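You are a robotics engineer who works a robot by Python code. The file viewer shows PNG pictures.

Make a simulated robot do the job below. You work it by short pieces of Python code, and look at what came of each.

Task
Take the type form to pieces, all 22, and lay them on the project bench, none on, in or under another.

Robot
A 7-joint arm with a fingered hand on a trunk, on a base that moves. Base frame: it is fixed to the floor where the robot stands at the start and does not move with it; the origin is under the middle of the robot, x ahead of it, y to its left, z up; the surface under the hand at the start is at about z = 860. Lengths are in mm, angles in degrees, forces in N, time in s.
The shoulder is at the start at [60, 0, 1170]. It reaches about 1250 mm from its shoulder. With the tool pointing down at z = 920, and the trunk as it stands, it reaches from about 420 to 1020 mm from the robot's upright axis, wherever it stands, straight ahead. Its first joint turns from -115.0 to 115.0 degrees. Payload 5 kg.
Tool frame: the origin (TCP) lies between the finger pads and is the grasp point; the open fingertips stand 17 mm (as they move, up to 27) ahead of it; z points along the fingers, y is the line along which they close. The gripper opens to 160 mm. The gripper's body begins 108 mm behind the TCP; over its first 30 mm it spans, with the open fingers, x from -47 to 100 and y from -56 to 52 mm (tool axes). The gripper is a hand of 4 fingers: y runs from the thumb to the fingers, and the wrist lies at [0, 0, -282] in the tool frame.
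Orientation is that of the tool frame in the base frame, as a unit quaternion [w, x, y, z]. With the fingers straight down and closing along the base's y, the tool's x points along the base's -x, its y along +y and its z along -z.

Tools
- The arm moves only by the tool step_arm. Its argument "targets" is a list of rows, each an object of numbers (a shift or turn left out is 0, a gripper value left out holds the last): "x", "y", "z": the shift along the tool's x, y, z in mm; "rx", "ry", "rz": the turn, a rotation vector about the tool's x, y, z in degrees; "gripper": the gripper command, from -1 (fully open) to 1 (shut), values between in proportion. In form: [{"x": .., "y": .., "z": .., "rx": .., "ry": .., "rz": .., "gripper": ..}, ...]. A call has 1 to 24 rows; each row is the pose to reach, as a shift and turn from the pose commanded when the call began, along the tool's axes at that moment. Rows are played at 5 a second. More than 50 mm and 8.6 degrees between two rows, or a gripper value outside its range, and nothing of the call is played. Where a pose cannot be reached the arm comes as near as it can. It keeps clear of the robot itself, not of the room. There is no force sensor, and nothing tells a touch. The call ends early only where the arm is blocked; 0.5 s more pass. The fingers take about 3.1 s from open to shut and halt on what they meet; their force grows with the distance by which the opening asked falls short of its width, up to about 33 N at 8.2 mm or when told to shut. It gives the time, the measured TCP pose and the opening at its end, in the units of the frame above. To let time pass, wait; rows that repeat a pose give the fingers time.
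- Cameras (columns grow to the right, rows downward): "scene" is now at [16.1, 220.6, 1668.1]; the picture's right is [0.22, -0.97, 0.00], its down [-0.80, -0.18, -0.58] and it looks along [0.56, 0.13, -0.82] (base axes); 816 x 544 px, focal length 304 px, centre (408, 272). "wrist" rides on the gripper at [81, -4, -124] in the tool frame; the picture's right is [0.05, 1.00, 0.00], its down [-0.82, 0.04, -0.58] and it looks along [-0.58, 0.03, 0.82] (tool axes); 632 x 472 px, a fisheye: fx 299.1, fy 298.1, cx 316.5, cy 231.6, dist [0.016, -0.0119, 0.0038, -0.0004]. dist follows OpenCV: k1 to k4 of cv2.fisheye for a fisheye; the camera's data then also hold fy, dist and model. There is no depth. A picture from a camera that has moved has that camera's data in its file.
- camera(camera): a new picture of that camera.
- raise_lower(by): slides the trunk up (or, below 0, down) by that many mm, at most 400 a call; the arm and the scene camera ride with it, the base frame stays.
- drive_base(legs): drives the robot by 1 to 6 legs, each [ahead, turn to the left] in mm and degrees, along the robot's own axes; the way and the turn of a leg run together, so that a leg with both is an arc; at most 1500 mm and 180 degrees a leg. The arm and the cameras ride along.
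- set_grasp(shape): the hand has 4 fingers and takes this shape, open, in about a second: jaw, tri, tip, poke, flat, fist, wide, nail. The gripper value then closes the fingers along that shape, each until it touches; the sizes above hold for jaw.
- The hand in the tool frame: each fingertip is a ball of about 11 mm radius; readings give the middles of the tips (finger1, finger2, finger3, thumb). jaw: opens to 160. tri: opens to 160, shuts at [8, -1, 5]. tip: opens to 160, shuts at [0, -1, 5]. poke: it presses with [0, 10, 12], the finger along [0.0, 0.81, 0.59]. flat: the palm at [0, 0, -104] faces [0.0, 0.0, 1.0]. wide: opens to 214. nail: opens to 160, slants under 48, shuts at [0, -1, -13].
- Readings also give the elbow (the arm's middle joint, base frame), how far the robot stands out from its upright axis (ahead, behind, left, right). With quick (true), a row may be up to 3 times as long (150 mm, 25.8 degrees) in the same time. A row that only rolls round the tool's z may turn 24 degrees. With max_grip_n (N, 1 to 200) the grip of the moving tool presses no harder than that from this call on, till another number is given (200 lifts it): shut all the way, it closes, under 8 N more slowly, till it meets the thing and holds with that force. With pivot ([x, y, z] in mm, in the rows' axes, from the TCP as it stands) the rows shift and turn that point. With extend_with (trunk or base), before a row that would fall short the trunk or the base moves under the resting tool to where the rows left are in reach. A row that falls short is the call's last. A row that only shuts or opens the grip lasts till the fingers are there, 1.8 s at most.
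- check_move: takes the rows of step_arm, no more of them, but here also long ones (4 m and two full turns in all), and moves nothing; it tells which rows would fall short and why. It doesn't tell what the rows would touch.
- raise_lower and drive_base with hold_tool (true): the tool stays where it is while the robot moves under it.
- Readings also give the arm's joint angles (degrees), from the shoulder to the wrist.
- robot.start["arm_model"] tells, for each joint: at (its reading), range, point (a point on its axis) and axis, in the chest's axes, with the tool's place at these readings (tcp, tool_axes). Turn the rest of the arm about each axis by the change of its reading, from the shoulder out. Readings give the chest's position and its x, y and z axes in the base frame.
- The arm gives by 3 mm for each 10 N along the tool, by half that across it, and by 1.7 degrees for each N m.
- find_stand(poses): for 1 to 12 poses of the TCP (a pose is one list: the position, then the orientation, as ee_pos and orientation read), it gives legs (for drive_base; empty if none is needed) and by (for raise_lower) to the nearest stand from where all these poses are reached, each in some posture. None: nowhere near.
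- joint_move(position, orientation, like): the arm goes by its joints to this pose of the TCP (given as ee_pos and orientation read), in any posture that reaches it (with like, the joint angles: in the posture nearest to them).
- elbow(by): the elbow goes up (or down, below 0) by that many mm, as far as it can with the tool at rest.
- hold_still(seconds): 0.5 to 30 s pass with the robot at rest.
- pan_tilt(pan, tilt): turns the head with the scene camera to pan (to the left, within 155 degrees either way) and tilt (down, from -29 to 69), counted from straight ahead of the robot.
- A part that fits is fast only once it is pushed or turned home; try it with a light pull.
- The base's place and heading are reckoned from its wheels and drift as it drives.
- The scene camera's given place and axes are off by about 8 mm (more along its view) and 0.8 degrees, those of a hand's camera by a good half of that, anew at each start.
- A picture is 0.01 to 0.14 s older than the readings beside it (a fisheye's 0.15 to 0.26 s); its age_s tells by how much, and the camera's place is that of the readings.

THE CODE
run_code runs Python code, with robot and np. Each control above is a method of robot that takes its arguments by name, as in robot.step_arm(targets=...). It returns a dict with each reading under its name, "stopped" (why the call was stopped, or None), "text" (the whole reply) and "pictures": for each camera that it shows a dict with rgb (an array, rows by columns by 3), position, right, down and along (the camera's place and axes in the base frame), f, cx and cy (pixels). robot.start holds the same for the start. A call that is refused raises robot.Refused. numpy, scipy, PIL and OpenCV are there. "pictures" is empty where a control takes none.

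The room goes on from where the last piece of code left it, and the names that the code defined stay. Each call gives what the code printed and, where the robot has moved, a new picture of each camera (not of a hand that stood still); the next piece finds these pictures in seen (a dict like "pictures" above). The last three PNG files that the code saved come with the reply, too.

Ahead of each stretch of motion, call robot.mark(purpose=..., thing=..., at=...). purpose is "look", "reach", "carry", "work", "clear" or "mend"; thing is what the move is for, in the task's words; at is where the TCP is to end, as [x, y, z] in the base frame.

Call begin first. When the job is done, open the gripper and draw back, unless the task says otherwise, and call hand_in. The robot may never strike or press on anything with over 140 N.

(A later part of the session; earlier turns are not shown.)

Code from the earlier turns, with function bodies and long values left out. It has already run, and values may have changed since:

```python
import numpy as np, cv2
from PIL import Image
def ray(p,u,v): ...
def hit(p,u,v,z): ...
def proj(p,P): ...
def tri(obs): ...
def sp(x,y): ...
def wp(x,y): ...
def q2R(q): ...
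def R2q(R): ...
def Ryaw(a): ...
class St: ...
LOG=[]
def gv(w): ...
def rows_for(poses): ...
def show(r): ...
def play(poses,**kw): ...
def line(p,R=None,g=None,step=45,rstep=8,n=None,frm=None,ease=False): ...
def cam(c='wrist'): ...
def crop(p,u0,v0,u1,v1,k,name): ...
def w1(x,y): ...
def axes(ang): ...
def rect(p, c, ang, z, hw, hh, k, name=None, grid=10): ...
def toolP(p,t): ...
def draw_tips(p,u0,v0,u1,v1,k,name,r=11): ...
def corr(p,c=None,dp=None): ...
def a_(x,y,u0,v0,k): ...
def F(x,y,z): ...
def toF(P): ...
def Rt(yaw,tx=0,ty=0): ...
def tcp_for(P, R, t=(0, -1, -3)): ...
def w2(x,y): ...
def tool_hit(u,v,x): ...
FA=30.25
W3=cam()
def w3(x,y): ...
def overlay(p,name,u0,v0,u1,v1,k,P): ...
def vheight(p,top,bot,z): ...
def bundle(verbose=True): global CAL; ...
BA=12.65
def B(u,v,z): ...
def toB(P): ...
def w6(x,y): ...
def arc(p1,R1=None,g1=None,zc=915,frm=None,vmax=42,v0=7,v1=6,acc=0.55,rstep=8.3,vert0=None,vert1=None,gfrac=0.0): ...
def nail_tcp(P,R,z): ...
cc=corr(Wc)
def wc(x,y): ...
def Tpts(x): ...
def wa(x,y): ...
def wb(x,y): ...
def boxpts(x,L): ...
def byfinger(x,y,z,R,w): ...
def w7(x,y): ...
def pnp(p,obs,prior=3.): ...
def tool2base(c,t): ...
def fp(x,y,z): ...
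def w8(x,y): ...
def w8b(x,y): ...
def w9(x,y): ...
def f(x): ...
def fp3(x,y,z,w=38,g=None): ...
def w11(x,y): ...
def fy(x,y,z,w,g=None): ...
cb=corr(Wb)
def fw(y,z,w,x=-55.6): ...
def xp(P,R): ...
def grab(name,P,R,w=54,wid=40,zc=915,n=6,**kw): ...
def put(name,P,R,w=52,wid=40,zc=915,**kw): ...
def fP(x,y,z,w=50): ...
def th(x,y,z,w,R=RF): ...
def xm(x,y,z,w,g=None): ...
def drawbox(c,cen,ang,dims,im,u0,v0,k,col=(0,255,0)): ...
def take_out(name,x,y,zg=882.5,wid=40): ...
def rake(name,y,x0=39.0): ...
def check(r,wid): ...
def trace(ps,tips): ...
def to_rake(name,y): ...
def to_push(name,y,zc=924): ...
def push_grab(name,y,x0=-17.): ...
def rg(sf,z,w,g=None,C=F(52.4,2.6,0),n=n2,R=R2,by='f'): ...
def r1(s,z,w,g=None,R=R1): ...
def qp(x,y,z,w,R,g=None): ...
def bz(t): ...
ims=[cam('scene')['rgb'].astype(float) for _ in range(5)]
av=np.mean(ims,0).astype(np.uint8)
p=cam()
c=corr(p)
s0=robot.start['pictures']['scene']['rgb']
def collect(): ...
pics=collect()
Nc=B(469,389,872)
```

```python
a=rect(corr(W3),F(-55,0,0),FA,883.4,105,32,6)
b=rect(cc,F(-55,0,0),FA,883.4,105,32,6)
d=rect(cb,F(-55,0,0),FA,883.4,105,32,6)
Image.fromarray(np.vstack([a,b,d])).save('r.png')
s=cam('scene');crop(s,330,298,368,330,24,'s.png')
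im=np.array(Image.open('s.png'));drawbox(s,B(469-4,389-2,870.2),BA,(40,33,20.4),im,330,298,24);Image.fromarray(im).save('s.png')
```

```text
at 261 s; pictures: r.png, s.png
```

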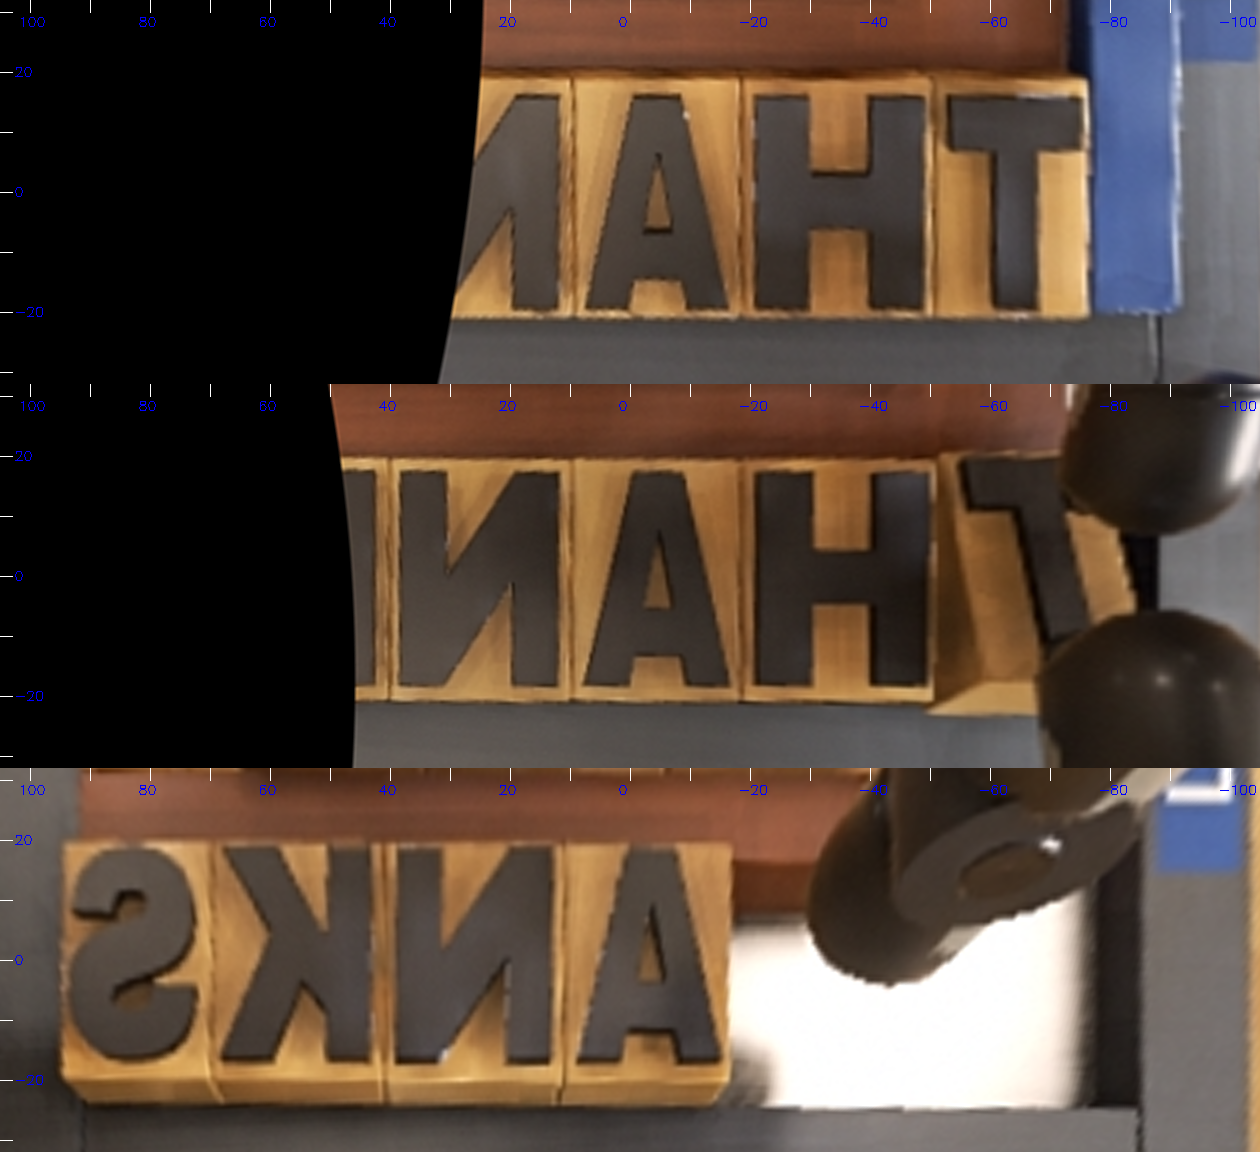

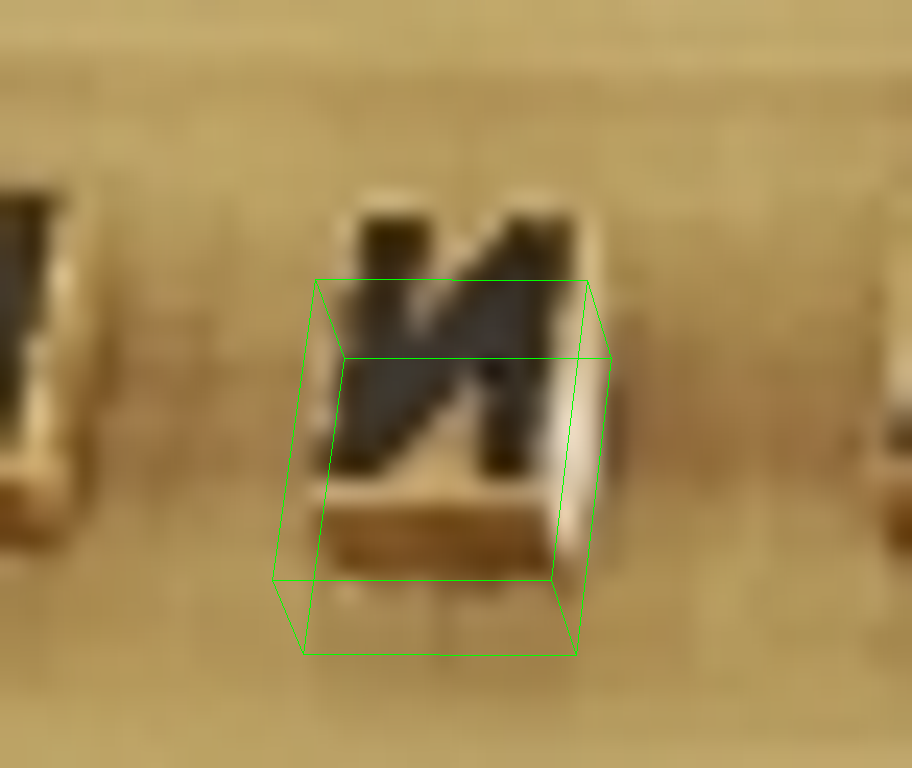

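Request:
hand_in()

```text
Handed in.
```

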